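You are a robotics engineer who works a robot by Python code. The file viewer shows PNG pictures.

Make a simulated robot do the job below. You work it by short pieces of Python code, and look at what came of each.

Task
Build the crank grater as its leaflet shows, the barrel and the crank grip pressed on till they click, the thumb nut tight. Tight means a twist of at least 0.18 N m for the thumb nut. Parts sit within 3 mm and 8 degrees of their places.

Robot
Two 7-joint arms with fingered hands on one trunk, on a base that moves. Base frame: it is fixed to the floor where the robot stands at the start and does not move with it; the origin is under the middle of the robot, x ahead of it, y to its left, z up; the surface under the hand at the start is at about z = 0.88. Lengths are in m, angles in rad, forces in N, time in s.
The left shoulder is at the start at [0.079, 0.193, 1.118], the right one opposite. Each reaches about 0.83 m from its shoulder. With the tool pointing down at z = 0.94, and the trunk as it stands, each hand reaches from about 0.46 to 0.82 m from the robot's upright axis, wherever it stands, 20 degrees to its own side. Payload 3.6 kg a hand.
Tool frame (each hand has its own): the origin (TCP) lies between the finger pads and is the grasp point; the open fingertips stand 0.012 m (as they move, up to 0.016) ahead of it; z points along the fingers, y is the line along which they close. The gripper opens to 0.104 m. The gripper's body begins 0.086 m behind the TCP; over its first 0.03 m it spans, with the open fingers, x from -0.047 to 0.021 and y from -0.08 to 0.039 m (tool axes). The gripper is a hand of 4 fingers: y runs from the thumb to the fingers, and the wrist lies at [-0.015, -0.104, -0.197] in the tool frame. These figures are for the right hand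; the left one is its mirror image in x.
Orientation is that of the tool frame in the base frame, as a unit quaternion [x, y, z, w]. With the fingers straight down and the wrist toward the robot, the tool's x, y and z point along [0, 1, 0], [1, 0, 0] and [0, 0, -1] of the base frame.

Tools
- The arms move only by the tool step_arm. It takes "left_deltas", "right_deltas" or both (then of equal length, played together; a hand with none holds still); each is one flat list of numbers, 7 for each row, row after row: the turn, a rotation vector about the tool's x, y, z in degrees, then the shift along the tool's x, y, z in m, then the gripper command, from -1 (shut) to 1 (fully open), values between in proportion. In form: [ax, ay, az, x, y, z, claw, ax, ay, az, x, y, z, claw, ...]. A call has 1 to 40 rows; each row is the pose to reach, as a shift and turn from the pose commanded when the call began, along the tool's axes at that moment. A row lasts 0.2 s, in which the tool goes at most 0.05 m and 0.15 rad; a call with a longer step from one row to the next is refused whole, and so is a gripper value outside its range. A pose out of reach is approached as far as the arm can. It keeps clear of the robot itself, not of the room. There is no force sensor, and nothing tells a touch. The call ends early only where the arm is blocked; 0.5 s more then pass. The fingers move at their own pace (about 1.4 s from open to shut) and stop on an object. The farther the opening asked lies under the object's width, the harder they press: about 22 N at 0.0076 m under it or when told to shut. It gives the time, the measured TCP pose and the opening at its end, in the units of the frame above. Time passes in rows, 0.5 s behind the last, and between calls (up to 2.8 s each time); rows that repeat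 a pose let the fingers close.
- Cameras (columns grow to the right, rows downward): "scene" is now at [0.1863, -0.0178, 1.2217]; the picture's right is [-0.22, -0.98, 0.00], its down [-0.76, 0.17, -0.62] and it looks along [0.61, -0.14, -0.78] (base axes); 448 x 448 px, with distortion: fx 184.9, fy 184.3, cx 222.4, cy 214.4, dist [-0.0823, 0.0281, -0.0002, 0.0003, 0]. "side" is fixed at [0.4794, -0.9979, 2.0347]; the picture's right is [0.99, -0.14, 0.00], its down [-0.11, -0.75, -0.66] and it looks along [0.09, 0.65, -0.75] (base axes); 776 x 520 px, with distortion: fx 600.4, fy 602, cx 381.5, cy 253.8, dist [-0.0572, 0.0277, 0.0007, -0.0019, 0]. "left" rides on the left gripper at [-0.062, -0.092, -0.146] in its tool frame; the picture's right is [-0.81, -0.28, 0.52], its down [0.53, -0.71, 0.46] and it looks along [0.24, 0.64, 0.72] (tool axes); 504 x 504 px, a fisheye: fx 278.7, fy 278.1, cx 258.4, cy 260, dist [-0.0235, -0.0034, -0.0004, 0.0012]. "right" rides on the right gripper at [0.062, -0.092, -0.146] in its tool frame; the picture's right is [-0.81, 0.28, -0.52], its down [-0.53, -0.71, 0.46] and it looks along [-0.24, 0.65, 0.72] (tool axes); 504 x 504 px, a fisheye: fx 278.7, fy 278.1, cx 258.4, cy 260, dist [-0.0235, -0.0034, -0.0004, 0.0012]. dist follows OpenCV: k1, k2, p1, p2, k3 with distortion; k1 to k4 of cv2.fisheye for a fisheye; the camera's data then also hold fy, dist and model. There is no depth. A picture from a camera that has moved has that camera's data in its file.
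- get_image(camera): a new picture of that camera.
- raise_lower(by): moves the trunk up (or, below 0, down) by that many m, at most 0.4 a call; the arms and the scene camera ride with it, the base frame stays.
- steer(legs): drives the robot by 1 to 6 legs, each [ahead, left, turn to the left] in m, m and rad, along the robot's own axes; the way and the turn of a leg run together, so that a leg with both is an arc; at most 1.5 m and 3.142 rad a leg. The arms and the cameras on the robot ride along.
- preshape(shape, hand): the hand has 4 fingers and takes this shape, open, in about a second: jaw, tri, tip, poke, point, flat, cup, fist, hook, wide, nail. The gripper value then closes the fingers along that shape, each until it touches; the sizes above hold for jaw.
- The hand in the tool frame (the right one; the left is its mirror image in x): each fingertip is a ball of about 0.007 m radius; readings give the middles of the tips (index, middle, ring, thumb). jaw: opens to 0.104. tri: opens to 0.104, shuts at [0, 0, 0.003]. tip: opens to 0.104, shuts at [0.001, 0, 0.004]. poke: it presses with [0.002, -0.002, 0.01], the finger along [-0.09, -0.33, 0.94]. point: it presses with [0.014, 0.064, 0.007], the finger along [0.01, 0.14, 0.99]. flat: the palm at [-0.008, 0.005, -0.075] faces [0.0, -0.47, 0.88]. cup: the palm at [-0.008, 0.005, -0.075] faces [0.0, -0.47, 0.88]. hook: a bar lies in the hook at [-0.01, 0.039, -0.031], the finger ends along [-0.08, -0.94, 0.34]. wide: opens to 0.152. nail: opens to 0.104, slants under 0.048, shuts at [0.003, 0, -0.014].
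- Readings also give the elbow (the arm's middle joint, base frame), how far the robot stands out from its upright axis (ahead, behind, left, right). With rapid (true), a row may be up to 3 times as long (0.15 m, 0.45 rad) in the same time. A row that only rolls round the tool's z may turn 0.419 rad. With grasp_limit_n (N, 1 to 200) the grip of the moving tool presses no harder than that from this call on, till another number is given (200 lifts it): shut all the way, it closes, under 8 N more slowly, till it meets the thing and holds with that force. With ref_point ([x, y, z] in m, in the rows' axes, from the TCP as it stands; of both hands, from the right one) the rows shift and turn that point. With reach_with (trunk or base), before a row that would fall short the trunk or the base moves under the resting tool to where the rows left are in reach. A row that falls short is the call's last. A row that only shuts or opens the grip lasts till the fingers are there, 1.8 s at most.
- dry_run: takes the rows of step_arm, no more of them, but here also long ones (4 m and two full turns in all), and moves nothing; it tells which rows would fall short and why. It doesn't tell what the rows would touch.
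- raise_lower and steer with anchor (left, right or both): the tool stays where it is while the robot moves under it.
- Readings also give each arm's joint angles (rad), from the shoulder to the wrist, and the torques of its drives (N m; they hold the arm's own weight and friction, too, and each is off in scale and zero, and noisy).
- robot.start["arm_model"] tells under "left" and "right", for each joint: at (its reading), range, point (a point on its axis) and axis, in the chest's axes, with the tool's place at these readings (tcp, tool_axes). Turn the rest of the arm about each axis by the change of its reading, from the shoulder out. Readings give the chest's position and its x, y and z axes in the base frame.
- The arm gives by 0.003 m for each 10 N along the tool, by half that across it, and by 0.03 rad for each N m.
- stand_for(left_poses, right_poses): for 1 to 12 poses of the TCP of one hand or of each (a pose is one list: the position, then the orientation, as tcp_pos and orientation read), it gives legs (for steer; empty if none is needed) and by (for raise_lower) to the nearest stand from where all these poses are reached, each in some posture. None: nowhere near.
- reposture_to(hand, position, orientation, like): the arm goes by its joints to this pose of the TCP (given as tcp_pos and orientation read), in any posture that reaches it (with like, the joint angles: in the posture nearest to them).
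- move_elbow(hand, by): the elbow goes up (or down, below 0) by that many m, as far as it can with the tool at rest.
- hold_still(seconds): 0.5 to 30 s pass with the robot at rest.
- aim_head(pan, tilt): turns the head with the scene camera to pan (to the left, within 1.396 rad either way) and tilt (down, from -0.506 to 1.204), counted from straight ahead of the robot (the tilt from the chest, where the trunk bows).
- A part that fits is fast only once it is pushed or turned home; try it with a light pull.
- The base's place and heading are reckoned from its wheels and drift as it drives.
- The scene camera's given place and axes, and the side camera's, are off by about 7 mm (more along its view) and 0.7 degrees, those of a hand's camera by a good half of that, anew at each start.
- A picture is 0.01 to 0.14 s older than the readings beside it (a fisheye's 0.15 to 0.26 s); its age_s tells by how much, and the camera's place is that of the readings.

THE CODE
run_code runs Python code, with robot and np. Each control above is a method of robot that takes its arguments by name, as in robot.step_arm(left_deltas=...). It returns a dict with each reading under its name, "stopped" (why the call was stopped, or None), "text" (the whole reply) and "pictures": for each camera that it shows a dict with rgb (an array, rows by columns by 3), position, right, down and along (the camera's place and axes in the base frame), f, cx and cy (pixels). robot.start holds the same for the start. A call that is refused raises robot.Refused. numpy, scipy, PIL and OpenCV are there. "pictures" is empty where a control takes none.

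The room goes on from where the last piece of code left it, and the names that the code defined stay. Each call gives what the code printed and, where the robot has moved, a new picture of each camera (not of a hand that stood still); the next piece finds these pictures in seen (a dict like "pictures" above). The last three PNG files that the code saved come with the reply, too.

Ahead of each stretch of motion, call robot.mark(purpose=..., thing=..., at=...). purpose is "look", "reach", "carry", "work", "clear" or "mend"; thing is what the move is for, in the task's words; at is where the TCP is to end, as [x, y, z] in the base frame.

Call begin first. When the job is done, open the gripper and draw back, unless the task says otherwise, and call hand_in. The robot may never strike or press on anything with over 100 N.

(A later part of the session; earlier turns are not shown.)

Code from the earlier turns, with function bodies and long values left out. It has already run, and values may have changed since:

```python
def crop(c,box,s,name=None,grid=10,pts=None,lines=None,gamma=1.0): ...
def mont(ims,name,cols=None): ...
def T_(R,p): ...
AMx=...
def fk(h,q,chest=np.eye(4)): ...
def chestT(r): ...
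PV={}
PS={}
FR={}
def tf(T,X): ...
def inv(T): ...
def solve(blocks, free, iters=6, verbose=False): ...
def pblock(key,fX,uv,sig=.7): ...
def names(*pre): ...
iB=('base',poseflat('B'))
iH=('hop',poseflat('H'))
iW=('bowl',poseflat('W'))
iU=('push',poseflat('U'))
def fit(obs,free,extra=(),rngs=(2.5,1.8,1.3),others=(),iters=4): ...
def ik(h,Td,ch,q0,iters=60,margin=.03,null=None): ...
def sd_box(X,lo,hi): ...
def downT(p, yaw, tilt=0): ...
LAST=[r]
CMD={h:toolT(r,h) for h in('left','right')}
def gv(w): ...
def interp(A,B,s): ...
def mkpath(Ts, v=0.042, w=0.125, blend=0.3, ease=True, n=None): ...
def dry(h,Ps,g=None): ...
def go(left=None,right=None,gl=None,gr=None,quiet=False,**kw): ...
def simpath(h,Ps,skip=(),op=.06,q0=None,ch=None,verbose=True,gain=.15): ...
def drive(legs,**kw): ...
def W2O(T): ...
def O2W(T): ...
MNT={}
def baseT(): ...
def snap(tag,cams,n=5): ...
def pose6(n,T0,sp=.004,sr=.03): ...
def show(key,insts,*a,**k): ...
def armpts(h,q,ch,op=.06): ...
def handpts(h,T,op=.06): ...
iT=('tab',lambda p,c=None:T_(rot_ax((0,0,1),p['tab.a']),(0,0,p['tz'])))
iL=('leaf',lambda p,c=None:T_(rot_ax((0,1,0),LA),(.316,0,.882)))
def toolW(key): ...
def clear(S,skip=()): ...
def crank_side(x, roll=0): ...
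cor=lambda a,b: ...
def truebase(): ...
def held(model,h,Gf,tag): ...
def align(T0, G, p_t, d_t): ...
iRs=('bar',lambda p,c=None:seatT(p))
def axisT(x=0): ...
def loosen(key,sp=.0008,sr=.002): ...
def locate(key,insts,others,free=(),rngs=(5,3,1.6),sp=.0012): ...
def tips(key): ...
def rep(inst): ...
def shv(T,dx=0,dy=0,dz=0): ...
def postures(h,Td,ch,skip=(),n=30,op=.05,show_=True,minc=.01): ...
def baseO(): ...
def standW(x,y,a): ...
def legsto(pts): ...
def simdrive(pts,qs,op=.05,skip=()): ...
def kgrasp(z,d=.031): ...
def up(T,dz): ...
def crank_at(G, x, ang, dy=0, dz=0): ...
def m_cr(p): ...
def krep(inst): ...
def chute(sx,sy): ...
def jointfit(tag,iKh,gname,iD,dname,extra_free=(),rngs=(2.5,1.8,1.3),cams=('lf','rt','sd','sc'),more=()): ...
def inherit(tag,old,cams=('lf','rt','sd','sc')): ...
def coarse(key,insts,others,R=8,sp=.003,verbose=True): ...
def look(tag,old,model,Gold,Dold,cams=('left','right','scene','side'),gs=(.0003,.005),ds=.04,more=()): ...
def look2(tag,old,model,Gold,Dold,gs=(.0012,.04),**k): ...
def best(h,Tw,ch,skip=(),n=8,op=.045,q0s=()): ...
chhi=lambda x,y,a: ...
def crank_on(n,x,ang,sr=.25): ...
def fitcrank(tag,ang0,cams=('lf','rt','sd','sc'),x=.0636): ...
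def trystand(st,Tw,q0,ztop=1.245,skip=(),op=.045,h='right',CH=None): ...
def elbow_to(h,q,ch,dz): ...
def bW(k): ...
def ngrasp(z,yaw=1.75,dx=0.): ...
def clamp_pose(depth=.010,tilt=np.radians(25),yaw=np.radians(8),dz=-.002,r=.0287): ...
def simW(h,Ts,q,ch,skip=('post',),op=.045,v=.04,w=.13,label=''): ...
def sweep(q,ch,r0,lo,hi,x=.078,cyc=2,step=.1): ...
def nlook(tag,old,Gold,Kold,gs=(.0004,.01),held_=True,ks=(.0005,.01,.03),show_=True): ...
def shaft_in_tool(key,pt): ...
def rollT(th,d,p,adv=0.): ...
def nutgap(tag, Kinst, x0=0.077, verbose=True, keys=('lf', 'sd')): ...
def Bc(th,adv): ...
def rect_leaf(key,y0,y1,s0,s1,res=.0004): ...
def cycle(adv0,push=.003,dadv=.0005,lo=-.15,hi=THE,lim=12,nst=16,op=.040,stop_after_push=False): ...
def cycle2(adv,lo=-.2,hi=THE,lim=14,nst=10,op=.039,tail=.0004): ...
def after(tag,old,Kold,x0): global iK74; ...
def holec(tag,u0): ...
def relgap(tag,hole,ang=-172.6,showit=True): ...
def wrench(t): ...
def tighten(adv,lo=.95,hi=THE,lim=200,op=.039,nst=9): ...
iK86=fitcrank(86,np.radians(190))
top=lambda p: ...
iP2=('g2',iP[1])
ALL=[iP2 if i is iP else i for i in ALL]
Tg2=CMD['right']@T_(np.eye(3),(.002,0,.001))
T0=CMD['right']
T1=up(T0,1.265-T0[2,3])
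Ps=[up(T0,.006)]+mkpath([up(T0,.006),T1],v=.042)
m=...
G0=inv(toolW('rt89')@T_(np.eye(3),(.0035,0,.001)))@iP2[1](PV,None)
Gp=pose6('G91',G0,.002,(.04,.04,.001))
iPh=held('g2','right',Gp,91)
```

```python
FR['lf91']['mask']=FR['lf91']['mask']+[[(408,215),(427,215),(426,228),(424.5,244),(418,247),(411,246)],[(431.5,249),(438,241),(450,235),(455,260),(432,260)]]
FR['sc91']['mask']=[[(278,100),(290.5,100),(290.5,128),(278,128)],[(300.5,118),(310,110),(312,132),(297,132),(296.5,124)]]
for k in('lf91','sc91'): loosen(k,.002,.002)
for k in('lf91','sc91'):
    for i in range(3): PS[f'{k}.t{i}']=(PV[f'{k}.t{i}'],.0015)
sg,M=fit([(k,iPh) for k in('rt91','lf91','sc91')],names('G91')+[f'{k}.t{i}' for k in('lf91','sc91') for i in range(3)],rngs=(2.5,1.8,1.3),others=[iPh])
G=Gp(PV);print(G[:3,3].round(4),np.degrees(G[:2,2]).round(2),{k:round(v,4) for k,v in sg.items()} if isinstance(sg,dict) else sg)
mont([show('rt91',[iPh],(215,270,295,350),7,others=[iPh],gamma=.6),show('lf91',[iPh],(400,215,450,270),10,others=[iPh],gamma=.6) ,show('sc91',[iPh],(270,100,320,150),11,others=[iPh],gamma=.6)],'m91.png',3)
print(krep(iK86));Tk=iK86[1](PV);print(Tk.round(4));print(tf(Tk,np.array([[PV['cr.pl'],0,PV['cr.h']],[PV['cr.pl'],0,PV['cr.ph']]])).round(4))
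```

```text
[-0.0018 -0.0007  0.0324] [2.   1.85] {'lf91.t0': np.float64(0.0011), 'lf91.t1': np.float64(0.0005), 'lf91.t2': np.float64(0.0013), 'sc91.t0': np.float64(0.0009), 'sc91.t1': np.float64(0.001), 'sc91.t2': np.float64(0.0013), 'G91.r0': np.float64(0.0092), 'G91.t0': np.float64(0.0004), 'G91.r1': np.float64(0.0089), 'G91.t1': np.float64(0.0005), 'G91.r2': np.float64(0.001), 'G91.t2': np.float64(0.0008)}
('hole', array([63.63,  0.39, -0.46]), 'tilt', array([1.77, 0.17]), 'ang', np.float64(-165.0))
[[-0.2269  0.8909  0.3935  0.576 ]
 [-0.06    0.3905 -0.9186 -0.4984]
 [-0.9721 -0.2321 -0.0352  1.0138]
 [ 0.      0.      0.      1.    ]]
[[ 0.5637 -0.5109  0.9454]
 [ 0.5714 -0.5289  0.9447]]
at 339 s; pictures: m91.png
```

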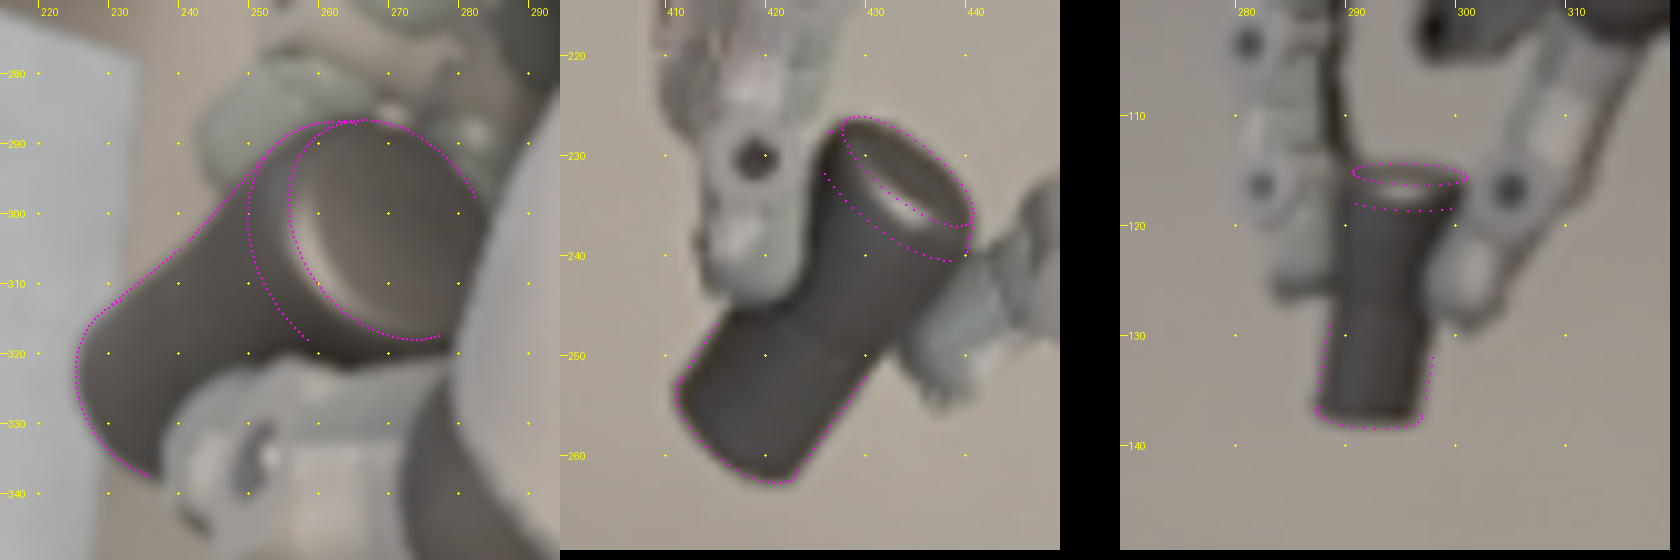

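```python
def pinT(Tk,d=0): return Tk@T_(np.eye(3),(PV['cr.pl'],0,PV['cr.h']+d))
def grip_at(G,Tk,d,roll,off=(0,0)):
    # right tool pose that puts the grip's face d from the crank's face on the pin's axis
    Tp=pinT(Tk,d);A=axisT();p=Tp[:3,3]+A[:3,1]*off[0]+A[:3,2]*off[1]
    return align(crank_side(.1,roll),G,p,Tp[:3,2])
qr=np.array(LAST[0]['right_joint angles']);ql=np.array(LAST[0]['left_joint angles']);CHc=inv(baseO())@chestT(LAST[0])
for st in[(.11,-.87,.52),(.08,-.87,.45),(.13,-.90,.6)]:
    ch=standW(*st)@CHc;print(st,fk('right',qr,ch)[0][:3,3].round(3))
    for de in(0,-.08,-.15):
        q0=elbow_to('right',qr,ch,de)
        for roll in(.8,1.1,1.4,1.7):
            Ta=grip_at(G,Tk,.10,roll);Tb=grip_at(G,Tk,0,roll)
            simW('right',[up(Ta,.12),Ta,Tb],q0,ch,skip=('post','grip'),op=.016,label=f' de{de} roll{roll}')
```

```text
(0.11, -0.87, 0.52) [ 0.675 -0.649  1.264]
 de0 roll0.8 right err 0.0 lim (0.41, 1) maxdq 0.22 {'table': (0.01, 14)} [ 1.73  0.59 -1.96  1.61  2.41  0.21  1.25] [ 0.56 -1.01  1.15]
 de0 roll1.1 right err 0.0 lim (0.31, 5) maxdq 0.16 {'table': (0.012, 14)} [ 1.84  0.56 -2.04  1.57  2.55 -0.    1.45] [ 0.56 -1.    1.17]
 de0 roll1.4 right err 0.0 lim (0.18, 5) maxdq 0.12 {'table': (0.018, 14)} [ 1.89  0.53 -2.05  1.47  2.68 -0.27  1.6 ] [ 0.56 -0.98  1.19]
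 de0 roll1.7 right err 0.0 lim (0.06, 5) maxdq 0.1 {'table': (0.024, 16)} [ 1.9   0.47 -2.05  1.31  2.8  -0.57  1.74] [ 0.56 -0.97  1.19]
 de-0.08 roll0.8 right err 0.0 lim (0.49, 6) maxdq 0.24 {'table': (0.01, 14)} [ 1.11  0.56 -1.07  1.61  1.   -0.39  2.11] [ 0.49 -1.04  1.02]
 de-0.08 roll1.1 right err 0.0 lim (0.48, 6) maxdq 0.14 {'table': (0.012, 14)} [ 1.26  0.58 -1.18  1.57  1.32 -0.53  2.18] [ 0.52 -1.03  1.05]
 de-0.08 roll1.4 right err 0.0 lim (0.47, 6) maxdq 0.12 {'table': (0.018, 14)} [ 1.34  0.55 -1.19  1.47  1.61 -0.72  2.18] [ 0.53 -1.01  1.07]
 de-0.08 roll1.7 right err 0.0 lim (0.39, 6) maxdq 0.11 {'table': (0.024, 16)} [ 1.39  0.49 -1.17  1.31  1.82 -0.94  2.22] [ 0.53 -0.99  1.07]
 de-0.15 roll0.8 right err 0.0 lim (0.0, 2) maxdq 0.1 {'table': (0.01, 14)} [ 0.7  -0.4   0.23  1.61  0.6  -1.31  1.08] [ 0.3  -0.85  0.95]
 de-0.15 roll1.1 right err 0.0 lim (0.01, 6) maxdq 0.1 {'table': (0.012, 14)} [ 0.79 -0.36  0.22  1.57  0.54 -1.5   1.4 ] [ 0.32 -0.85  0.96]
 de-0.15 roll1.4 right err 0.0 lim (0.0, 6) maxdq 0.12 {'table': (0.018, 14)} [ 0.88 -0.2   0.06  1.47  0.69 -1.59  1.77] [ 0.37 -0.87  0.96]
 de-0.15 roll1.7 right err 0.0 lim (0.0, 6) maxdq 0.12 {'table': (0.024, 16)} [ 1.   -0.03 -0.12  1.31  0.95 -1.62  2.09] [ 0.42 -0.9   0.98]
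(0.08, -0.87, 0.45) [ 0.659 -0.689  1.264]
 de0 roll0.8 right err 0.0 lim (0.31, 5) maxdq 0.17 {'table': (0.01, 14)} [ 1.63  0.51 -1.79  1.44  2.54  0.02  1.03] [ 0.51 -1.01  1.12]
 de0 roll1.1 right err 0.0 lim (0.23, 5) maxdq 0.13 {'table': (0.012, 14)} [ 1.78  0.47 -1.94  1.38  2.63 -0.16  1.32] [ 0.52 -1.    1.16]
 de0 roll1.4 right err 0.0 lim (0.14, 5) maxdq 0.1 {'table': (0.018, 14)} [ 1.84  0.41 -1.99  1.26  2.72 -0.43  1.53] [ 0.52 -0.98  1.17]
 de0 roll1.7 right err 0.0 lim (0.05, 5) maxdq 0.09 {'table': (0.024, 16)} [ 1.85  0.33 -2.    1.06  2.81 -0.74  1.7 ] [ 0.52 -0.95  1.17]
 de-0.08 roll0.8 right err 0.0 lim (0.49, 6) maxdq 0.17 {'table': (0.01, 14)} [ 1.22  0.47 -1.13  1.44  1.32 -0.38  1.82] [ 0.46 -1.03  1.03]
 de-0.08 roll1.1 right err 0.0 lim (0.48, 6) maxdq 0.12 {'table': (0.012, 14)} [ 1.3   0.46 -1.16  1.38  1.51 -0.59  1.93] [ 0.48 -1.02  1.05]
 de-0.08 roll1.4 right err 0.0 lim (0.46, 6) maxdq 0.11 {'table': (0.018, 14)} [ 1.37  0.41 -1.15  1.26  1.7  -0.81  2.01] [ 0.48 -1.    1.07]
 de-0.08 roll1.7 right err 0.0 lim (0.37, 6) maxdq 0.11 {'table': (0.024, 16)} [ 1.43  0.33 -1.12  1.06  1.85 -1.05  2.07] [ 0.49 -0.97  1.08]
 de-0.15 roll0.8 right err 0.0 lim (0.03, 2) maxdq 0.1 {'table': (0.01, 14)} [ 0.81 -0.37  0.2   1.44  0.64 -1.26  1.07] [ 0.3  -0.86  0.97]
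 de-0.15 roll1.1 right err 0.0 lim (0.05, 6) maxdq 0.1 {'table': (0.012, 14)} [ 0.9  -0.33  0.18  1.38  0.57 -1.44  1.38] [ 0.32 -0.85  0.98]
 de-0.15 roll1.4 right err 0.0 lim (0.0, 6) maxdq 0.11 {'table': (0.018, 14)} [ 1.01 -0.27  0.13  1.26  0.62 -1.58  1.66] [ 0.36 -0.86  0.99]
 de-0.15 roll1.7 right err 0.0 lim (0.0, 6) maxdq 0.12 {'table': (0.024, 16)} [ 1.13 -0.12 -0.06  1.06  0.87 -1.62  1.95] [ 0.4  -0.88  1.01]
(0.13, -0.9, 0.6) [ 0.675 -0.634  1.264]
 de0 roll0.8 right err 0.0 lim (0.24, 3) maxdq 0.17 {'table': (0.01, 14)} [ 1.88  0.53 -2.2   1.66  2.39  0.41  1.46] [ 0.59 -0.98  1.18]
 de0 roll1.1 right err 0.0 lim (0.32, 3) maxdq 0.19 {'table': (0.012, 14)} [ 1.92  0.55 -2.16  1.63  2.46  0.13  1.64] [ 0.59 -0.98  1.19]
 de0 roll1.4 right err 0.0 lim (0.23, 5) maxdq 0.14 {'table': (0.018, 14)} [ 1.92  0.55 -2.09  1.54  2.63 -0.17  1.71] [ 0.59 -0.98  1.19]
 de0 roll1.7 right err 0.0 lim (0.07, 5) maxdq 0.11 {'table': (0.024, 16)} [ 1.91  0.51 -2.07  1.39  2.79 -0.47  1.79] [ 0.59 -0.97  1.19]
 de-0.08 roll0.8 right err 0.0 lim (0.49, 6) maxdq 0.2 {'table': (0.01, 14)} [ 1.03  0.55 -0.97  1.66  0.79 -0.45  2.27] [ 0.51 -1.04  1.01]
 de-0.08 roll1.1 right err 0.0 lim (0.48, 6) maxdq 0.16 {'table': (0.012, 14)} [ 1.23  0.6  -1.15  1.63  1.13 -0.52  2.38] [ 0.54 -1.03  1.05]
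 de-0.08 roll1.4 right err 0.0 lim (0.47, 6) maxdq 0.13 {'table': (0.018, 14)} [ 1.33  0.59 -1.2   1.54  1.5  -0.66  2.33] [ 0.56 -1.02  1.07]
 de-0.08 roll1.7 right err 0.0 lim (0.41, 6) maxdq 0.11 {'table': (0.024, 16)} [ 1.38  0.54 -1.18  1.39  1.78 -0.86  2.32] [ 0.56 -1.    1.07]
 de-0.15 roll0.8 right err 0.0 lim (0.0, 2) maxdq 0.1 {'table': (0.01, 14)} [ 0.66 -0.4   0.21  1.66  0.58 -1.25  1.14] [ 0.3  -0.87  0.95]
 de-0.15 roll1.1 right err 0.0 lim (0.01, 6) maxdq 0.11 {'table': (0.012, 14)} [ 0.76 -0.39  0.23  1.63  0.49 -1.46  1.43] [ 0.33 -0.86  0.96]
 de-0.15 roll1.4 right err 0.0 lim (0.0, 6) maxdq 0.12 {'table': (0.018, 14)} [ 0.84 -0.22  0.09  1.54  0.64 -1.57  1.81] [ 0.38 -0.88  0.96]
 de-0.15 roll1.7 right err 0.0 lim (0.0, 6) maxdq 0.12 {'table': (0.024, 16)} [ 0.95 -0.04 -0.08  1.39  0.9  -1.61  2.14] [ 0.43 -0.9   0.97]
at 339 s; pictures: none, as the robot has not moved
```

```python
def sd_cyl(X,a,b,r):
    a=np.array(a,float);b=np.array(b,float);L=np.linalg.norm(b-a);d=(b-a)/L;t=(X-a)@d;rad=np.linalg.norm(X-a-t[:,None]*d,axis=1)-r;ax=np.maximum(-t,t-L)
    return np.hypot(np.maximum(rad,0),np.maximum(ax,0))+np.minimum(np.maximum(rad,ax),0)
def gclear(S,hop=False,push=False,skip=()):
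    X=tf(inv(baseT()),S[:,:3]);H=.136
    D=dict(plate=sd_box(X,(-.1245,-.0644,0),(.0837,.0644,.0139)),post=sd_box(X,(-.021,-.0175,0),(.021,.0175,.11)),barrel=sd_cyl(X,(-.035,0,H),(.042,0,H),.0325),chute=sd_box(X,(-.027,-.022,H),(.028,.021,H+.0505)),
           shaft=sd_cyl(X,(.04,0,H),(.088,0,H),.017),crank=sd_box(X,(.061,-.028,.054),(.074,.010,H)))
    if hop: D['hopper']=sd_box(X,(-.031,-.027,H+.035),(.033,.026,H+.105))
    if push: D['pusher']=sd_box(X,(-.028,-.024,H+.1),(.03,.023,H+.135))
    return {k:(round(float((v-S[:,3]).min()),3),int((v-S[:,3]).argmin())) for k,v in D.items() if k not in skip}
BY=PV['B.a']+np.pi/2
def steady(x,y,dz,tilt,dyaw=0):
    T=downT(tf(baseT(),np.array([x,y,.0139])),BY+dyaw,tilt);th=T[:3,:3]@np.array([0,-.008,.003]);T[2,3]+=.007-th[2]+dz;return T
st=(.11,-.87,.52);ch=standW(*st)@CHc
for tilt in(.3,.45):
  for dy in(0,.3):
    Ts=steady(-.015,-.045,0,tilt,dy);print(tilt,dy,gclear(handpts('left',Ts,0)))
    Ta=up(Ts,.06);Ta[:3,3]-=baseT()[:3,1]*.035
    q=simW('left',[up(Ta,.12),Ta,Ts],ql,ch,op=0)
    cam=Ts@MNT['left'];print('   cam in base',tf(inv(baseT()),cam[:3,3]).round(3))
    HY=PV['H.a']+np.pi/2;Th=downT((PV['H.x'],PV['H.y'],.925),HY);Tc=downT((.553,-.437,1.10),BY)
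    q=simW('left',[Ta,up(Th,.08),Th],q,ch,skip=('post','hop'),op=.07,label='   hop');q=simW('left',[up(Th,.15),up(Tc,.04),Tc],q,ch,skip=('post','hop'),op=.05,label='   chute')
    Tw=downT((PV['W.x'],PV['W.y'],.925),1.0);q=simW('left',[up(Tc,.06),up(Tw,.1),Tw],q,ch,skip=('post','hop','bowl'),op=.1,label='   bowl')
q0=simW('right',[up(grip_at(G,Tk,.10,1.45),.12),grip_at(G,Tk,.10,1.45),grip_at(G,Tk,0,1.45),grip_at(G,Tk,.06,1.45)],qr,ch,skip=('post','grip'),op=.016)
for y0,dy in((1.5,-1.475),(1.8,-1.475),(1.2,-1.475),(0,1.667),(-.3,1.667)):
    Tu=downT((PV['U.x'],PV['U.y'],.97),y0);Tc=downT((.553,-.437,1.145),y0+dy)
    q=simW('right',[up(Tu,.08),Tu],q0,ch,skip=('post','push'),label=f'push{y0}');simW('right',[up(Tu,.24),up(Tc,.09),Tc],q,ch,skip=('post','push'),label='    in')
```

```text
0.3 0 {'plate': (0.0, 3), 'post': (0.004, 7), 'barrel': (0.002, 7), 'chute': (0.015, 10), 'shaft': (0.042, 7), 'crank': (0.053, 7)}
 left err 0.0 lim (0.26, 4) maxdq 0.13 {'table': (0.014, 12), 'hop': (0.047, 20)} [ 0.95  0.83 -0.81  1.97  0.3  -1.    0.85] [ 0.07 -0.42  1.04]
   cam in base [ 0.048 -0.176  0.14 ]
   hop left err 0.0 lim (0.1, 4) maxdq 0.12 {'table': (0.018, 12)} [ 0.76  1.28 -0.64  2.35  0.59 -1.32  1.21] [-0.03 -0.39  1.13]
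   chute left err 0.0 lim (0.1, 4) maxdq 0.15 {} [ 1.6   0.59 -0.77  1.67  0.86 -1.64  0.58] [ 0.21 -0.41  1.14]
   bowl left err 0.0 lim (0.27, 6) maxdq 0.09 {'table': (0.033, 10)} [ 0.93  1.18 -0.59  1.79  0.71 -1.22  0.98] [-0.   -0.38  1.12]
0.3 0.3 {'plate': (0.0, 3), 'post': (0.002, 7), 'barrel': (0.0, 7), 'chute': (0.018, 10), 'shaft': (0.043, 7), 'crank': (0.055, 7)}
 left err 0.0 lim (0.25, 4) maxdq 0.16 {'table': (0.014, 12)} [ 1.11  0.79 -1.04  1.98  0.11 -1.31  1.25] [ 0.11 -0.41  1.05]
   cam in base [ 0.084 -0.152  0.14 ]
   hop left err 0.0 lim (0.1, 4) maxdq 0.16 {'table': (0.018, 12)} [ 0.96  1.33 -0.87  2.35  0.6  -1.27  1.28] [-0.03 -0.38  1.15]
   chute left err 0.0 lim (0.1, 4) maxdq 0.15 {} [ 1.65  0.63 -0.85  1.67  0.91 -1.59  0.62] [ 0.2  -0.4   1.16]
   bowl left err 0.0 lim (0.32, 6) maxdq 0.09 {'table': (0.033, 10)} [ 1.05  1.24 -0.77  1.79  0.75 -1.17  1.04] [-0.   -0.38  1.14]
0.45 0 {'plate': (0.0, 3), 'post': (0.012, 1), 'barrel': (0.01, 7), 'chute': (0.026, 7), 'shaft': (0.047, 7), 'crank': (0.055, 7)}
 left err 0.0 lim (0.18, 4) maxdq 0.18 {'table': (0.014, 12), 'hop': (0.033, 20)} [ 0.81  0.83 -0.75  2.    0.08 -0.88  0.94] [ 0.05 -0.43  1.03]
   cam in base [ 0.048 -0.192  0.12 ]
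   hop left err 0.0 lim (0.1, 4) maxdq 0.14 {'table': (0.012, 12)} [ 0.7   1.25 -0.57  2.35  0.59 -1.34  1.18] [-0.03 -0.39  1.12]
   chute left err 0.0 lim (0.1, 4) maxdq 0.15 {} [ 1.59  0.58 -0.75  1.67  0.85 -1.65  0.57] [ 0.21 -0.41  1.14]
   bowl left err 0.0 lim (0.26, 6) maxdq 0.09 {'table': (0.033, 10)} [ 0.9   1.16 -0.55  1.79  0.7  -1.24  0.96] [-0.   -0.38  1.11]
0.45 0.3 {'plate': (0.0, 3), 'post': (0.01, 0), 'barrel': (0.008, 7), 'chute': (0.025, 7), 'shaft': (0.045, 7), 'crank': (0.054, 7)}
 left err 0.0 lim (0.16, 4) maxdq 0.17 {'table': (0.014, 12)} [ 1.03  0.79 -1.06  2.02 -0.12 -1.26  1.34] [ 0.09 -0.42  1.04]
   cam in base [ 0.088 -0.167  0.12 ]
   hop left err 0.0 lim (0.1, 4) maxdq 0.21 {'table': (0.013, 12)} [ 0.94  1.33 -0.86  2.35  0.6  -1.28  1.27] [-0.03 -0.38  1.15]
   chute left err 0.0 lim (0.1, 4) maxdq 0.15 {} [ 1.64  0.63 -0.85  1.67  0.91 -1.59  0.61] [ 0.21 -0.4   1.16]
   bowl left err 0.0 lim (0.31, 6) maxdq 0.09 {'table': (0.033, 10)} [ 1.04  1.23 -0.76  1.79  0.75 -1.18  1.04] [-0.   -0.38  1.14]
 right err 0.0 lim (0.17, 5) maxdq 0.12 {'table': (0.022, 14)} [ 1.87  0.68 -2.02  1.5   2.69 -0.4   1.55] [ 0.56 -1.03  1.18]
push1.5 right err 0.0895 lim (0.19, 5) maxdq 0.21 {'table': (0.027, 10)} [ 1.78 -0.06 -1.39  0.43  1.71 -0.97 -0.64] [ 0.5  -0.81  1.17]
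    in right err 0.0977 lim (0.0, 2) maxdq 0.47 {} [ 2.23 -0.4  -1.57  0.6   1.15 -1.64  1.44] [ 0.41 -0.74  1.29]
push1.8 right err 0.1102 lim (0.19, 5) maxdq 0.3 {'wall': (0.039, 8), 'table': (0.027, 10)} [ 1.79 -0.02 -1.38  0.45  1.89 -1.09 -0.97] [ 0.5  -0.82  1.17]
    in right err 0.1192 lim (0.0, 2) maxdq 0.31 {} [ 2.24 -0.4  -1.4   0.03  1.35 -1.36  0.61] [ 0.41 -0.75  1.3 ]
push1.2 right err 0.0698 lim (0.19, 5) maxdq 0.22 {'table': (0.027, 10)} [ 1.82 -0.08 -1.56  0.43  1.66 -0.84 -0.24] [ 0.49 -0.81  1.18]
    in right err 0.185 lim (0.0, 2) maxdq 0.2 {} [ 2.3  -0.4  -1.79  0.59  1.4  -1.72  1.75] [ 0.41 -0.75  1.31]
push0 right err 0.0819 lim (0.0, 3) maxdq 0.43 {'table': (0.028, 10)} [ 1.93 -0.4  -2.55  0.13  2.   -1.13  1.2 ] [ 0.43 -0.75  1.19]
    in right err 0.0945 lim (0.0, 2) maxdq 0.26 {} [ 2.43 -0.15 -2.2   0.74  2.7  -0.92 -0.55] [ 0.46 -0.81  1.34]
push-0.3 right err 0.1149 lim (0.0, 3) maxdq 0.49 {'table': (0.028, 10)} [ 1.92 -0.4  -2.57  0.07  2.   -1.34  1.47] [ 0.43 -0.75  1.18]
    in right err 0.1163 lim (0.0, 3) maxdq 0.27 {} [ 2.5  -0.11 -2.18  0.94  2.4  -0.78 -0.03] [ 0.46 -0.82  1.36]
at 339 s; pictures: none, as the robot has not moved
```

```python
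def simQ(h,Ts,q,ch,skip=('post',),op=.045):
    em=0;lim=9;cl=(9,'');dq=0
    for P_ in mkpath([fk(h,q,ch)[0]]+list(Ts),v=.07,w=.2,blend=0,ease=False):
        q2,e=ik(h,P_,ch,q,margin=0);dq=max(dq,np.abs(q2-q).max());q=q2;em=max(em,e);lim=min(lim,np.minimum(q-AMx[h]['rng'][:,0],AMx[h]['rng'][:,1]-q).min())
        for k,v in clear(armpts(h,q,ch,op),tuple(skip)+('table',)).items():
            if v[0]<cl[0]: cl=(v[0],k)
    return q,(round(float(em),3),round(float(lim),2),round(float(dq),2),cl)
import time;t0=time.time()
Ts=steady(-.015,-.048,0,.45);Ta=up(Ts,.06);Ta[:3,3]-=baseT()[:3,1]*.035
for st in[(.2,-.87,.6),(.2,-.87,.75),(.17,-.85,.6),(.17,-.85,.75),(.23,-.88,.75),(.2,-.84,.68)]:
    ch=standW(*st)@CHc;print(st,'right tcp',fk('right',qr,ch)[0][:3,3].round(2),'wall',clear(armpts('right',qr,ch,.02))['wall'],'leg',round(np.hypot(st[0]-.215,st[1]+.56),3))
    q0,r_=simQ('right',[up(grip_at(G,Tk,.10,1.45),.12),grip_at(G,Tk,.10,1.45),grip_at(G,Tk,0,1.45),grip_at(G,Tk,.06,1.45)],qr,ch,op=.016);print('  press',r_,q0.round(2))
    for y0,dy in((1.5,-1.475),(1.8,-1.475),(0,1.667)):
        Tu=downT((PV['U.x'],PV['U.y'],.97),y0);Tc=downT((.553,-.437,1.145),y0+dy)
        q,r1=simQ('right',[up(Tu,.06),Tu],q0,ch,skip=('post','push'));q,r2=simQ('right',[up(Tu,.16),up(Tc,.075),Tc],q,ch,skip=('post','push'));print('  push',y0,r1,r2)
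    q,r0=simQ('left',[up(Ta,.12),Ta,Ts],ql,ch,op=0)
    Th=downT((PV['H.x'],PV['H.y'],.925),HY);Tc=downT((.553,-.437,1.10),BY)
    q,r1=simQ('left',[Ta,up(Th,.06),Th],q,ch,skip=('post','hop'));q,r2=simQ('left',[up(Th,.12),up(Tc,.04),Tc],q,ch,skip=('post','hop'));print('  left',r0,r1,r2)
print(time.time()-t0)
```

```text
(0.2, -0.87, 0.6) right tcp [ 0.75 -0.6   1.26] wall (0.041, 17) leg 0.31
  press (0.0, 0.21, 0.26, (0.037, 'wall')) [ 2.    0.77 -2.23  1.9   2.35 -0.04  1.94]
  push 1.5 (0.0, 0.38, 0.2, (0.04, 'wall')) (0.0, 0.0, 0.42, (0.055, 'wall'))
  push 1.8 (0.027, 0.07, 0.28, (0.011, 'wall')) (0.158, 0.0, 1.52, (0.034, 'wall'))
  push 0 (0.006, 0.0, 1.02, (0.065, 'wall')) (0.007, 0.0, 0.37, (0.065, 'wall'))
  left (0.007, 0.0, 0.26, (0.032, 'hop')) (0.01, 0.0, 0.36, (0.081, 'bowl')) (0.01, 0.0, 0.54, (0.099, 'bowl'))
(0.2, -0.87, 0.75) right tcp [ 0.7  -0.53  1.26] wall (0.088, 8) leg 0.31
  press (0.0, 0.04, 0.33, (0.055, 'wall')) [ 2.09  0.95 -2.38  2.01  2.07  0.05  2.21]
  push 1.5 (0.0, 0.4, 0.21, (0.04, 'wall')) (0.0, 0.23, 0.39, (0.055, 'wall'))
  push 1.8 (0.0, 0.49, 0.31, (0.011, 'wall')) (0.0, 0.37, 0.41, (0.024, 'wall'))
  push 0 (0.0, 0.0, 0.2, (0.064, 'wall')) (0.0, 0.05, 0.22, (0.064, 'wall'))
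  left (0.0, 0.08, 0.23, (0.032, 'hop')) (0.0, 0.05, 0.21, (0.081, 'bowl')) (0.0, 0.04, 0.25, (0.106, 'bowl'))
(0.17, -0.85, 0.6) right tcp [ 0.72 -0.58  1.26] wall (0.071, 17) leg 0.293
  press (0.0, 0.28, 0.26, (0.058, 'wall')) [ 1.94  0.87 -2.14  1.84  2.48 -0.17  1.74]
  push 1.5 (0.0, 0.36, 0.21, (0.04, 'wall')) (0.0, 0.08, 0.43, (0.055, 'wall'))
  push 1.8 (0.033, 0.08, 0.29, (0.011, 'wall')) (0.134, 0.0, 0.27, (0.04, 'wall'))
  push 0 (0.002, 0.0, 0.4, (0.064, 'wall')) (0.068, 0.0, 0.75, (0.058, 'wall'))
  left (0.0, 0.0, 0.26, (0.032, 'hop')) (0.01, 0.0, 0.24, (0.081, 'bowl')) (0.011, 0.0, 0.31, (0.099, 'bowl'))
(0.17, -0.85, 0.75) right tcp [ 0.67 -0.51  1.26] wall (0.118, 8) leg 0.293
  press (0.0, 0.16, 0.31, (0.071, 'wall')) [ 1.97  1.09 -2.19  1.95  2.4  -0.13  1.79]
  push 1.5 (0.0, 0.44, 0.17, (0.04, 'wall')) (0.0, 0.29, 0.4, (0.055, 'wall'))
  push 1.8 (0.0, 0.43, 0.19, (0.011, 'wall')) (0.0, 0.31, 0.42, (0.024, 'wall'))
  push 0 (0.0, 0.0, 0.27, (0.064, 'wall')) (0.0, 0.05, 0.23, (0.064, 'wall'))
  left (0.0, 0.11, 0.24, (0.032, 'hop')) (0.0, 0.06, 0.22, (0.081, 'bowl')) (0.0, 0.05, 0.24, (0.106, 'bowl'))
(0.23, -0.88, 0.75) right tcp [ 0.73 -0.54  1.26] wall (0.058, 8) leg 0.32
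  press (0.0, 0.0, 0.54, (0.038, 'wall')) [ 1.22  1.04 -1.32  2.07  1.15 -0.46  2.85]
  push 1.5 (0.0, 0.46, 0.31, (0.04, 'wall')) (0.0, 0.09, 0.36, (0.055, 'wall'))
  push 1.8 (0.0, 0.49, 0.34, (0.011, 'wall')) (0.0, 0.23, 0.39, (0.024, 'wall'))
  push 0 (0.0, 0.25, 0.2, (0.064, 'wall')) (0.0, 0.34, 0.2, (0.064, 'wall'))
  left (0.0, 0.03, 0.23, (0.032, 'hop')) (0.0, 0.02, 0.21, (0.081, 'bowl')) (0.0, 0.02, 0.33, (0.106, 'bowl'))
(0.2, -0.84, 0.68) right tcp [ 0.72 -0.53  1.26] wall (0.066, 17) leg 0.28
  press (0.0, 0.1, 0.32, (0.048, 'wall')) [ 2.03  0.98 -2.29  2.02  2.19 -0.03  2.02]
  push 1.5 (0.0, 0.4, 0.17, (0.04, 'wall')) (0.0, 0.23, 0.39, (0.055, 'wall'))
  push 1.8 (0.0, 0.48, 0.21, (0.011, 'wall')) (0.0, 0.35, 0.4, (0.024, 'wall'))
  push 0 (0.0, 0.0, 0.24, (0.064, 'wall')) (0.0, 0.06, 0.23, (0.064, 'wall'))
  left (0.012, 0.0, 0.26, (0.032, 'hop')) (0.02, 0.0, 0.25, (0.077, 'bowl')) (0.019, 0.0, 0.32, (0.091, 'bowl'))
6.9703614711761475
at 339 s; pictures: none, as the robot has not moved
```

```python
for st in[(.14,-.85,.72),(.15,-.86,.76),(.13,-.85,.76),(.12,-.84,.7)]:
    ch=standW(*st)@CHc;print(st,'right tcp',fk('right',qr,ch)[0][:3,3].round(2),'wall',clear(armpts('right',qr,ch,.02))['wall'],'leg',round(np.hypot(st[0]-.215,st[1]+.56),3))
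    for roll in(1.45,1.6):
        q0,r_=simQ('right',[up(grip_at(G,Tk,.10,roll),.12),grip_at(G,Tk,.10,roll),grip_at(G,Tk,0,roll)],qr,ch,op=.016);print('  press',roll,r_,q0.round(2))
    for y0,dy in((1.3,-1.475),(1.5,-1.475)):
        Tu=downT((PV['U.x'],PV['U.y'],.97),y0);Tc=downT((.553,-.437,1.145),y0+dy)
        q,r1=simQ('right',[grip_at(G,Tk,.06,1.45),up(Tu,.06),Tu],q0,ch,skip=('post','push'));q,r2=simQ('right',[up(Tu,.16),up(Tc,.075),Tc],q,ch,skip=('post','push'));print('  push',y0,r1,r2,q.round(2))
    q,r0=simQ('left',[up(Ta,.12),Ta,Ts],ql,ch,op=0)
    Th=downT((PV['H.x'],PV['H.y'],.925),HY);Tc=downT((.553,-.437,1.10),BY)
    q,r1=simQ('left',[Ta,up(Th,.06),Th],q,ch,skip=('post','hop'));q,r2=simQ('left',[up(Th,.12),up(Tc,.04),Tc],q,ch,skip=('post','hop'));print('  left',r0,r1,r2)
    Tw=downT((PV['W.x'],PV['W.y'],.925),1.0);q,r3=simQ('left',[up(Tc,.06),up(Tw,.1),Tw],q,ch,skip=('post','hop','bowl'),op=.1);print('  bowl',r3)
WS2=(.14,-.85,.74);way=[(-.095,-.48,.58),(-.095,-.70,.62),WS2];simdrive(way,{'left':ql,'right':qr});print(legsto(way))
```

```text
(0.14, -0.85, 0.72) right tcp [ 0.65 -0.52  1.26] wall (0.14, 17) leg 0.3
  press 1.45 (0.0, 0.25, 0.29, (0.083, 'wall')) [ 1.98  0.86 -2.18  1.79  2.61 -0.12  1.7 ]
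  press 1.6 (0.0, 0.15, 0.24, (0.074, 'wall')) [ 1.98  0.85 -2.17  1.73  2.71 -0.26  1.72]
  push 1.3 (0.0, 0.24, 0.19, (0.054, 'wall')) (0.0, 0.15, 0.4, (0.058, 'wall')) [ 2.61 -0.23 -2.3   1.02  1.96 -1.49  1.86]
  push 1.5 (0.0, 0.24, 0.19, (0.04, 'wall')) (0.0, 0.24, 0.43, (0.055, 'wall')) [ 2.64 -0.15 -2.25  1.17  1.87 -1.37  1.77]
  left (0.0, 0.18, 0.24, (0.032, 'hop')) (0.0, 0.11, 0.22, (0.081, 'bowl')) (0.0, 0.11, 0.26, (0.106, 'bowl'))
  bowl (0.0, 0.27, 0.15, (0.071, 'leaf'))
(0.15, -0.86, 0.76) right tcp [ 0.65 -0.51  1.26] wall (0.14, 8) leg 0.307
  press 1.45 (0.0, 0.22, 0.31, (0.082, 'wall')) [ 2.    0.88 -2.22  1.83  2.56 -0.06  1.77]
  press 1.6 (0.0, 0.18, 0.26, (0.073, 'wall')) [ 1.99  0.87 -2.19  1.78  2.69 -0.21  1.76]
  push 1.3 (0.0, 0.28, 0.19, (0.054, 'wall')) (0.0, 0.16, 0.39, (0.058, 'wall')) [ 2.61 -0.22 -2.3   1.02  1.96 -1.51  1.89]
  push 1.5 (0.0, 0.28, 0.19, (0.04, 'wall')) (0.0, 0.26, 0.42, (0.055, 'wall')) [ 2.63 -0.13 -2.23  1.17  1.85 -1.41  1.8 ]
  left (0.0, 0.2, 0.23, (0.032, 'hop')) (0.0, 0.14, 0.22, (0.081, 'bowl')) (0.0, 0.14, 0.25, (0.106, 'bowl'))
  bowl (0.0, 0.29, 0.15, (0.071, 'leaf'))
(0.13, -0.85, 0.76) right tcp [ 0.63 -0.5   1.26] wall (0.16, 8) leg 0.302
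  press 1.45 (0.0, 0.2, 0.29, (0.09, 'wall')) [ 1.98  0.92 -2.18  1.79  2.66 -0.14  1.64]
  press 1.6 (0.0, 0.12, 0.24, (0.081, 'wall')) [ 1.99  0.91 -2.18  1.73  2.75 -0.28  1.68]
  push 1.3 (0.0, 0.21, 0.19, (0.054, 'wall')) (0.0, 0.2, 0.4, (0.058, 'wall')) [ 2.62 -0.18 -2.34  1.06  1.97 -1.47  1.87]
  push 1.5 (0.0, 0.2, 0.19, (0.04, 'wall')) (0.0, 0.25, 0.43, (0.055, 'wall')) [ 2.65 -0.09 -2.29  1.2   1.87 -1.36  1.78]
  left (0.0, 0.25, 0.23, (0.032, 'hop')) (0.0, 0.17, 0.22, (0.081, 'bowl')) (0.0, 0.16, 0.27, (0.106, 'bowl'))
  bowl (0.0, 0.3, 0.15, (0.071, 'leaf'))
(0.12, -0.84, 0.7) right tcp [ 0.64 -0.52  1.26] wall (0.153, 17) leg 0.296
  press 1.45 (0.0, 0.18, 0.26, (0.09, 'wall')) [ 1.96  0.87 -2.15  1.73  2.68 -0.2   1.6 ]
  press 1.6 (0.0, 0.11, 0.23, (0.08, 'wall')) [ 1.97  0.85 -2.15  1.67  2.76 -0.34  1.66]
  push 1.3 (0.0, 0.19, 0.18, (0.054, 'wall')) (0.0, 0.16, 0.42, (0.058, 'wall')) [ 2.62 -0.22 -2.33  1.02  1.97 -1.45  1.82]
  push 1.5 (0.007, 0.18, 0.23, (0.04, 'wall')) (0.009, 0.24, 0.47, (0.058, 'wall')) [ 2.62 -0.11 -2.24  1.17  1.83 -1.37  1.75]
  left (0.0, 0.21, 0.25, (0.032, 'hop')) (0.0, 0.12, 0.22, (0.081, 'bowl')) (0.0, 0.12, 0.27, (0.106, 'bowl'))
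  bowl (0.0, 0.27, 0.15, (0.071, 'leaf'))
legs 0.285 {}
[[-0.4347, -0.2844, -0.0153], [-0.1242, -0.1816, 0.04], [0.0885, -0.2646, 0.12]]
at 339 s; pictures: none, as the robot has not moved
```

```python
WS2=(.14,-.857,.75);way=[(-.095,-.48,.58),(-.09,-.73,.64),WS2];simdrive(way,{'left':ql,'right':qr})
r=drive(legsto(way));print(truebase())
snap(92,['left','right','scene','side'],n=5)
```

```text
legs 0.296 {}
t 346.7 stopped None base [0.1001, -0.8441, 0.719] chest [0.1283, -0.8166, 1.2324]
  left [0.3949, -0.3718, 1.2568] [0.378, 0.837, -0.156, 0.364] w 0.0324 q [1.525, 0.785, -0.333, 1.812, 1.398, -1.508, 1.026] elb [0.0383, -0.3537, 1.1521]
  right [0.6114, -0.5173, 1.265] [0.074, 0.997, 0.001, 0.001] w 0.0154 q [2.569, 0.515, -1.82, 1.19, 2.058, -1.168, -0.038] elb [0.5354, -0.8881, 1.379]
(np.float64(0.11312145398773409), np.float64(-0.8448601409980543), np.float64(0.7463409457785627))
at 347 s; pictures: scene, right, left, side
```

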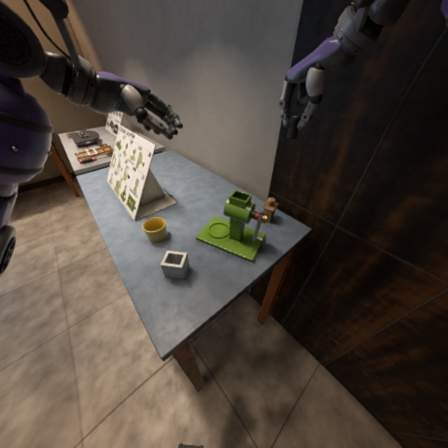

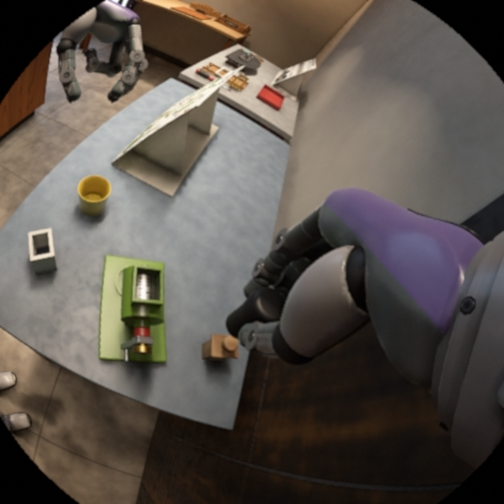

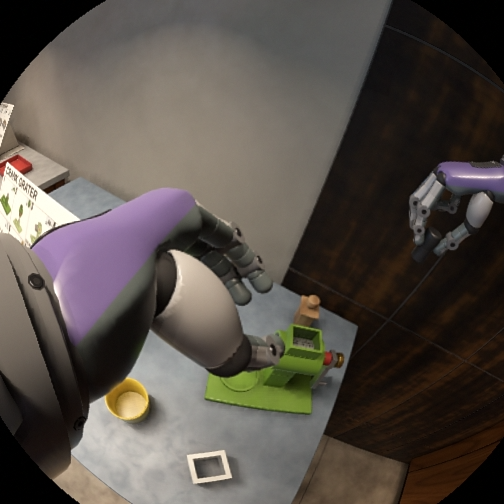

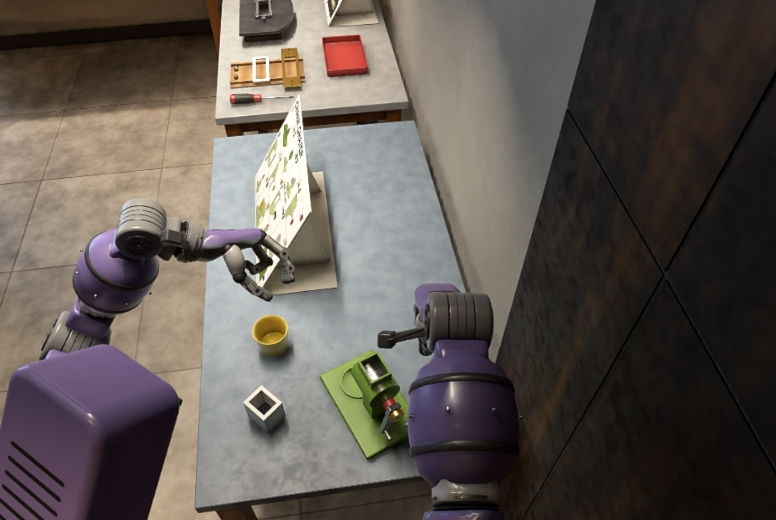

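```python
ALL=[i for i in ALL if i is not iP2];print([i[0] for i in ALL])
solve([pblock('rt92',cor('x1','y0'),(233,429.5),1),pblock('lf92',cor('x1','y0'),(357.5,326),1),pblock('sc92',cor('x0','y0'),(163,355),1.5),pblock('sc92',cor('x1','y0'),(311,229),1.5)],names('s13'))
print([round(PV[n],4) for n in names('s13')],truebase())
obs=[(k,i) for k in('rt92','lf92','sc92') for i in(iT,iB,iH,iW,iU)]
sg,M=fit(obs,names('s13'),rngs=(4,3,2,1.5),others=ALL);print([round(PV[n],4) for n in names('s13')],truebase())
I_=[iT,iB,iRs,iH,iW,iU,iK86]
mont([show('rt92',I_,(10,160,260,440),3.2,others=ALL),show('lf92',I_,(95,270,370,504),3.2,others=ALL)],'m92.png',2)
```

```text
['base', 'ring', 'bar', 'hop', 'push', 'bowl', 'tab', 'leaf']
[np.float64(-0.0043), np.float64(-0.0034), np.float64(0.0307), np.float64(0.0)] (np.float64(0.11884950467513536), np.float64(-0.8609761636363913), np.float64(0.749664687527865))
[np.float64(-0.0001), np.float64(-0.0029), np.float64(0.0281), np.float64(0.0001)] (np.float64(0.12107395779244394), np.float64(-0.8593466722748292), np.float64(0.7470527107441122))
at 347 s; pictures: m92.png
```

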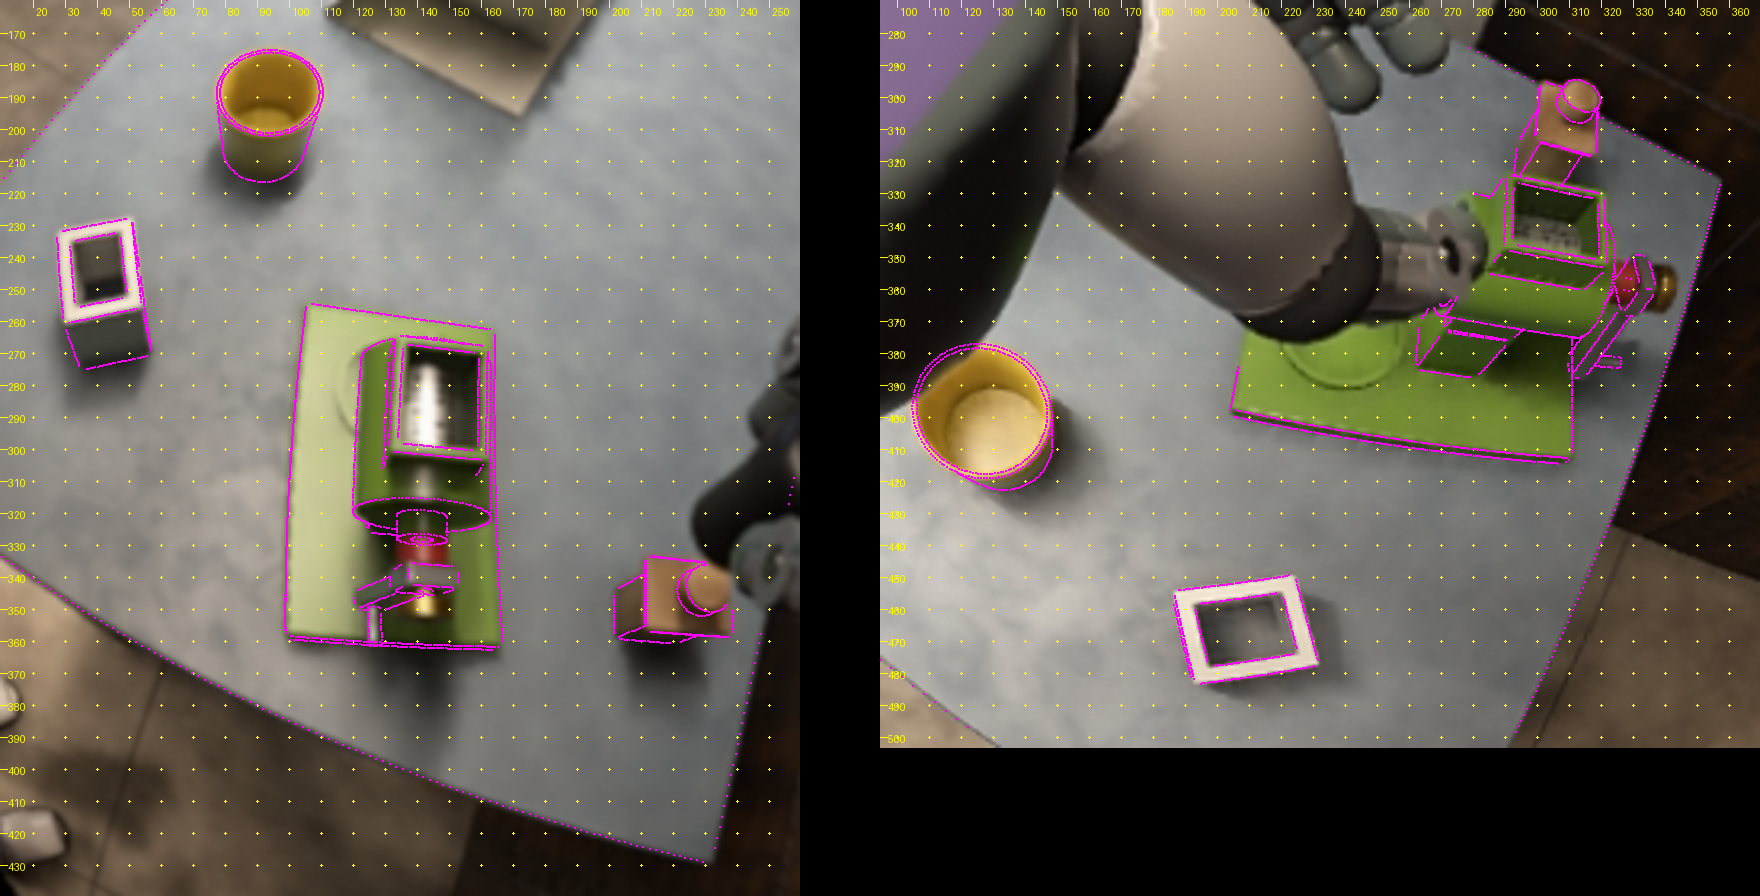

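```python
ch=O2W(chestT(LAST[0]));qr=np.array(LAST[0]['right_joint angles']);ql=np.array(LAST[0]['left_joint angles'])
for de in(0,-.05,-.08):
    qe=elbow_to('right',qr,ch,de)
    for roll in(1.3,1.5):
        q0,r_=simQ('right',[up(grip_at(G,Tk,.10,roll),.12),grip_at(G,Tk,.07,roll),grip_at(G,Tk,0,roll)],qe,ch,op=.016);print(de,'press',roll,r_,q0.round(2))
    for y0,dy in((1.3,-1.475),(1.5,-1.475)):
        Tu=downT((PV['U.x'],PV['U.y'],.97),y0);Tc=downT((.553,-.437,1.145),y0+dy)
        q,r1=simQ('right',[grip_at(G,Tk,.06,1.45),up(Tu,.06),Tu],q0,ch,skip=('post','push'));q,r2=simQ('right',[up(Tu,.16),up(Tc,.075),Tc],q,ch,skip=('post','push'));print('  push',y0,r1,r2,q.round(2))
Tb=steady(-.015,-.048,.012,.45);print(gclear(handpts('left',Tb,0)))
Ta=up(Tb,.07);Ta[:3,3]-=baseT()[:3,1]*.04
Tm=interp(O2W(CMD['left']),Ta,.55);Tm[:3,3]=Ta[:3,3]+[-.02,.0,.13]
PL=mkpath([CMD['left'],W2O(Tm),W2O(Ta),W2O(Tb)]);simpath('left',PL,gain=0,op=.02,skip=('post',))
print(min((min(gclear(handpts('left',O2W(p),.02)).items(),key=lambda kv:kv[1][0]) for p in PL[:-2]),key=lambda kv:kv[1][0]))
```

```text
0 press 1.3 (0.0, 0.27, 0.33, (0.101, 'wall')) [ 1.93  0.89 -2.15  1.77  2.53 -0.03  1.64]
0 press 1.5 (0.0, 0.18, 0.26, (0.09, 'wall')) [ 1.95  0.87 -2.13  1.7   2.68 -0.22  1.66]
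  push 1.3 (0.0, 0.23, 0.19, (0.054, 'wall')) (0.0, 0.16, 0.43, (0.058, 'wall')) [ 2.56 -0.21 -2.31  0.94  1.93 -1.5   1.82]
  push 1.5 (0.015, 0.04, 0.25, (0.04, 'wall')) (0.012, 0.16, 0.51, (0.06, 'wall')) [ 2.55 -0.09 -2.17  1.1   1.75 -1.44  1.75]
-0.05 press 1.3 (0.0, 0.55, 0.5, (0.101, 'wall')) [ 1.74  0.94 -1.89  1.77  1.66 -0.15  2.41]
-0.05 press 1.5 (0.0, 0.62, 0.25, (0.09, 'wall')) [ 1.65  0.94 -1.72  1.7   2.02 -0.37  2.17]
  push 1.3 (0.0, 0.42, 0.24, (0.054, 'wall')) (0.0, 0.19, 0.42, (0.058, 'wall')) [ 2.35 -0.09 -1.85  0.94  1.45 -1.75  1.85]
  push 1.5 (0.015, 0.04, 0.27, (0.04, 'wall')) (0.012, 0.16, 0.52, (0.06, 'wall')) [ 2.41 -0.02 -1.91  1.1   1.48 -1.61  1.75]
-0.08 press 1.3 (0.0, 0.49, 0.34, (0.101, 'wall')) [ 1.27  0.94 -1.25  1.77  1.45 -0.45  2.39]
-0.08 press 1.5 (0.0, 0.47, 0.24, (0.09, 'wall')) [ 1.29  0.92 -1.22  1.7   1.71 -0.59  2.32]
  push 1.3 (0.0, 0.42, 0.24, (0.054, 'wall')) (0.0, 0.06, 0.4, (0.058, 'wall')) [ 2.2  -0.07 -1.55  0.94  1.12 -1.91  1.8 ]
  push 1.5 (0.015, 0.04, 0.27, (0.04, 'wall')) (0.011, 0.16, 0.52, (0.06, 'wall')) [ 2.3   0.01 -1.71  1.1   1.29 -1.73  1.73]
{'plate': (0.012, 3), 'post': (0.015, 1), 'barrel': (0.007, 7), 'chute': (0.02, 7), 'shaft': (0.045, 7), 'crank': (0.056, 7)}
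left 12 rows; err 0.0 lim (0.28, 4, 5) {'table': (0.022, 12, 11), 'hop': (0.039, 20, 11)} end q [ 1.    0.6  -0.92  1.92  0.14 -0.9   0.8 ] elbow [ 0.037 -0.431  1.011]
('barrel', (0.017, 5))
at 347 s; pictures: none, as the robot has not moved
```

```python
RL=1.5
Tb=steady(-.015,-.050,.010,.52);print(gclear(handpts('left',Tb,0)))
Ta=up(Tb,.07);Ta[:3,3]-=baseT()[:3,1]*.04
Tm=interp(O2W(CMD['left']),Ta,.55);Tm[:3,3]=Ta[:3,3]+[-.02,.0,.13]
wR=[CMD['right']]+[W2O(t) for t in(up(grip_at(G,Tk,.10,RL),.12),grip_at(G,Tk,.075,RL),grip_at(G,Tk,.034,RL))]
wR[1]=T_(interp(wR[0],wR[2],.7)[:3,:3],wR[1][:3,3])
PR=mkpath(wR);PL=mkpath([CMD['left'],W2O(Tm),W2O(Ta),W2O(Tb)],n=len(PR))
simpath('right',PR,gain=0,op=.016,skip=('post','grip'));simpath('left',PL,gain=0,op=.02,skip=('post',))
def minclr(h,Ps,op,extra=None,**k):
    out=[]
    for j,p in enumerate(Ps):
        T=O2W(p);S=handpts(h,T,op)
        if extra is not None: e=np.array(extra,float);S=np.vstack([S,np.c_[tf(T,e[:,:3]),e[:,3]]])
        kv=min(gclear(S,**k).items(),key=lambda kv:kv[1][0]);out.append((kv[1][0],kv[0],kv[1][1],j))
    return sorted(out)[:3]
print(minclr('right',PR,.016,[(0,0,.022,.012)]),minclr('left',PL,.005))
dry('right',PR);dry('left',PL)
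```

```text
{'plate': (0.01, 3), 'post': (0.017, 1), 'barrel': (0.015, 7), 'chute': (0.027, 7), 'shaft': (0.05, 7), 'crank': (0.059, 7)}
right 25 rows; err 0.0 lim (0.14, 5, 24) {'table': (0.032, 13, 24)} end q [ 1.94  0.96 -2.14  1.72  2.72 -0.27  1.57] elbow [ 0.577 -1.002  1.204]
left 25 rows; err 0.0 lim (0.25, 4, 14) {'table': (0.019, 12, 24), 'hop': (0.031, 20, 24)} end q [ 0.93  0.61 -0.89  1.93  0.04 -0.83  0.83] elbow [ 0.026 -0.44   1.001]
[(0.031, 'crank', 14, 24), (0.043, 'crank', 14, 23), (0.068, 'crank', 14, 22)] [(0.009, 'plate', 3, 24), (0.013, 'plate', 3, 23), (0.019, 'barrel', 7, 22)]
dry: every row is in reach
dry: every row is in reach
at 347 s; pictures: scene, side
```

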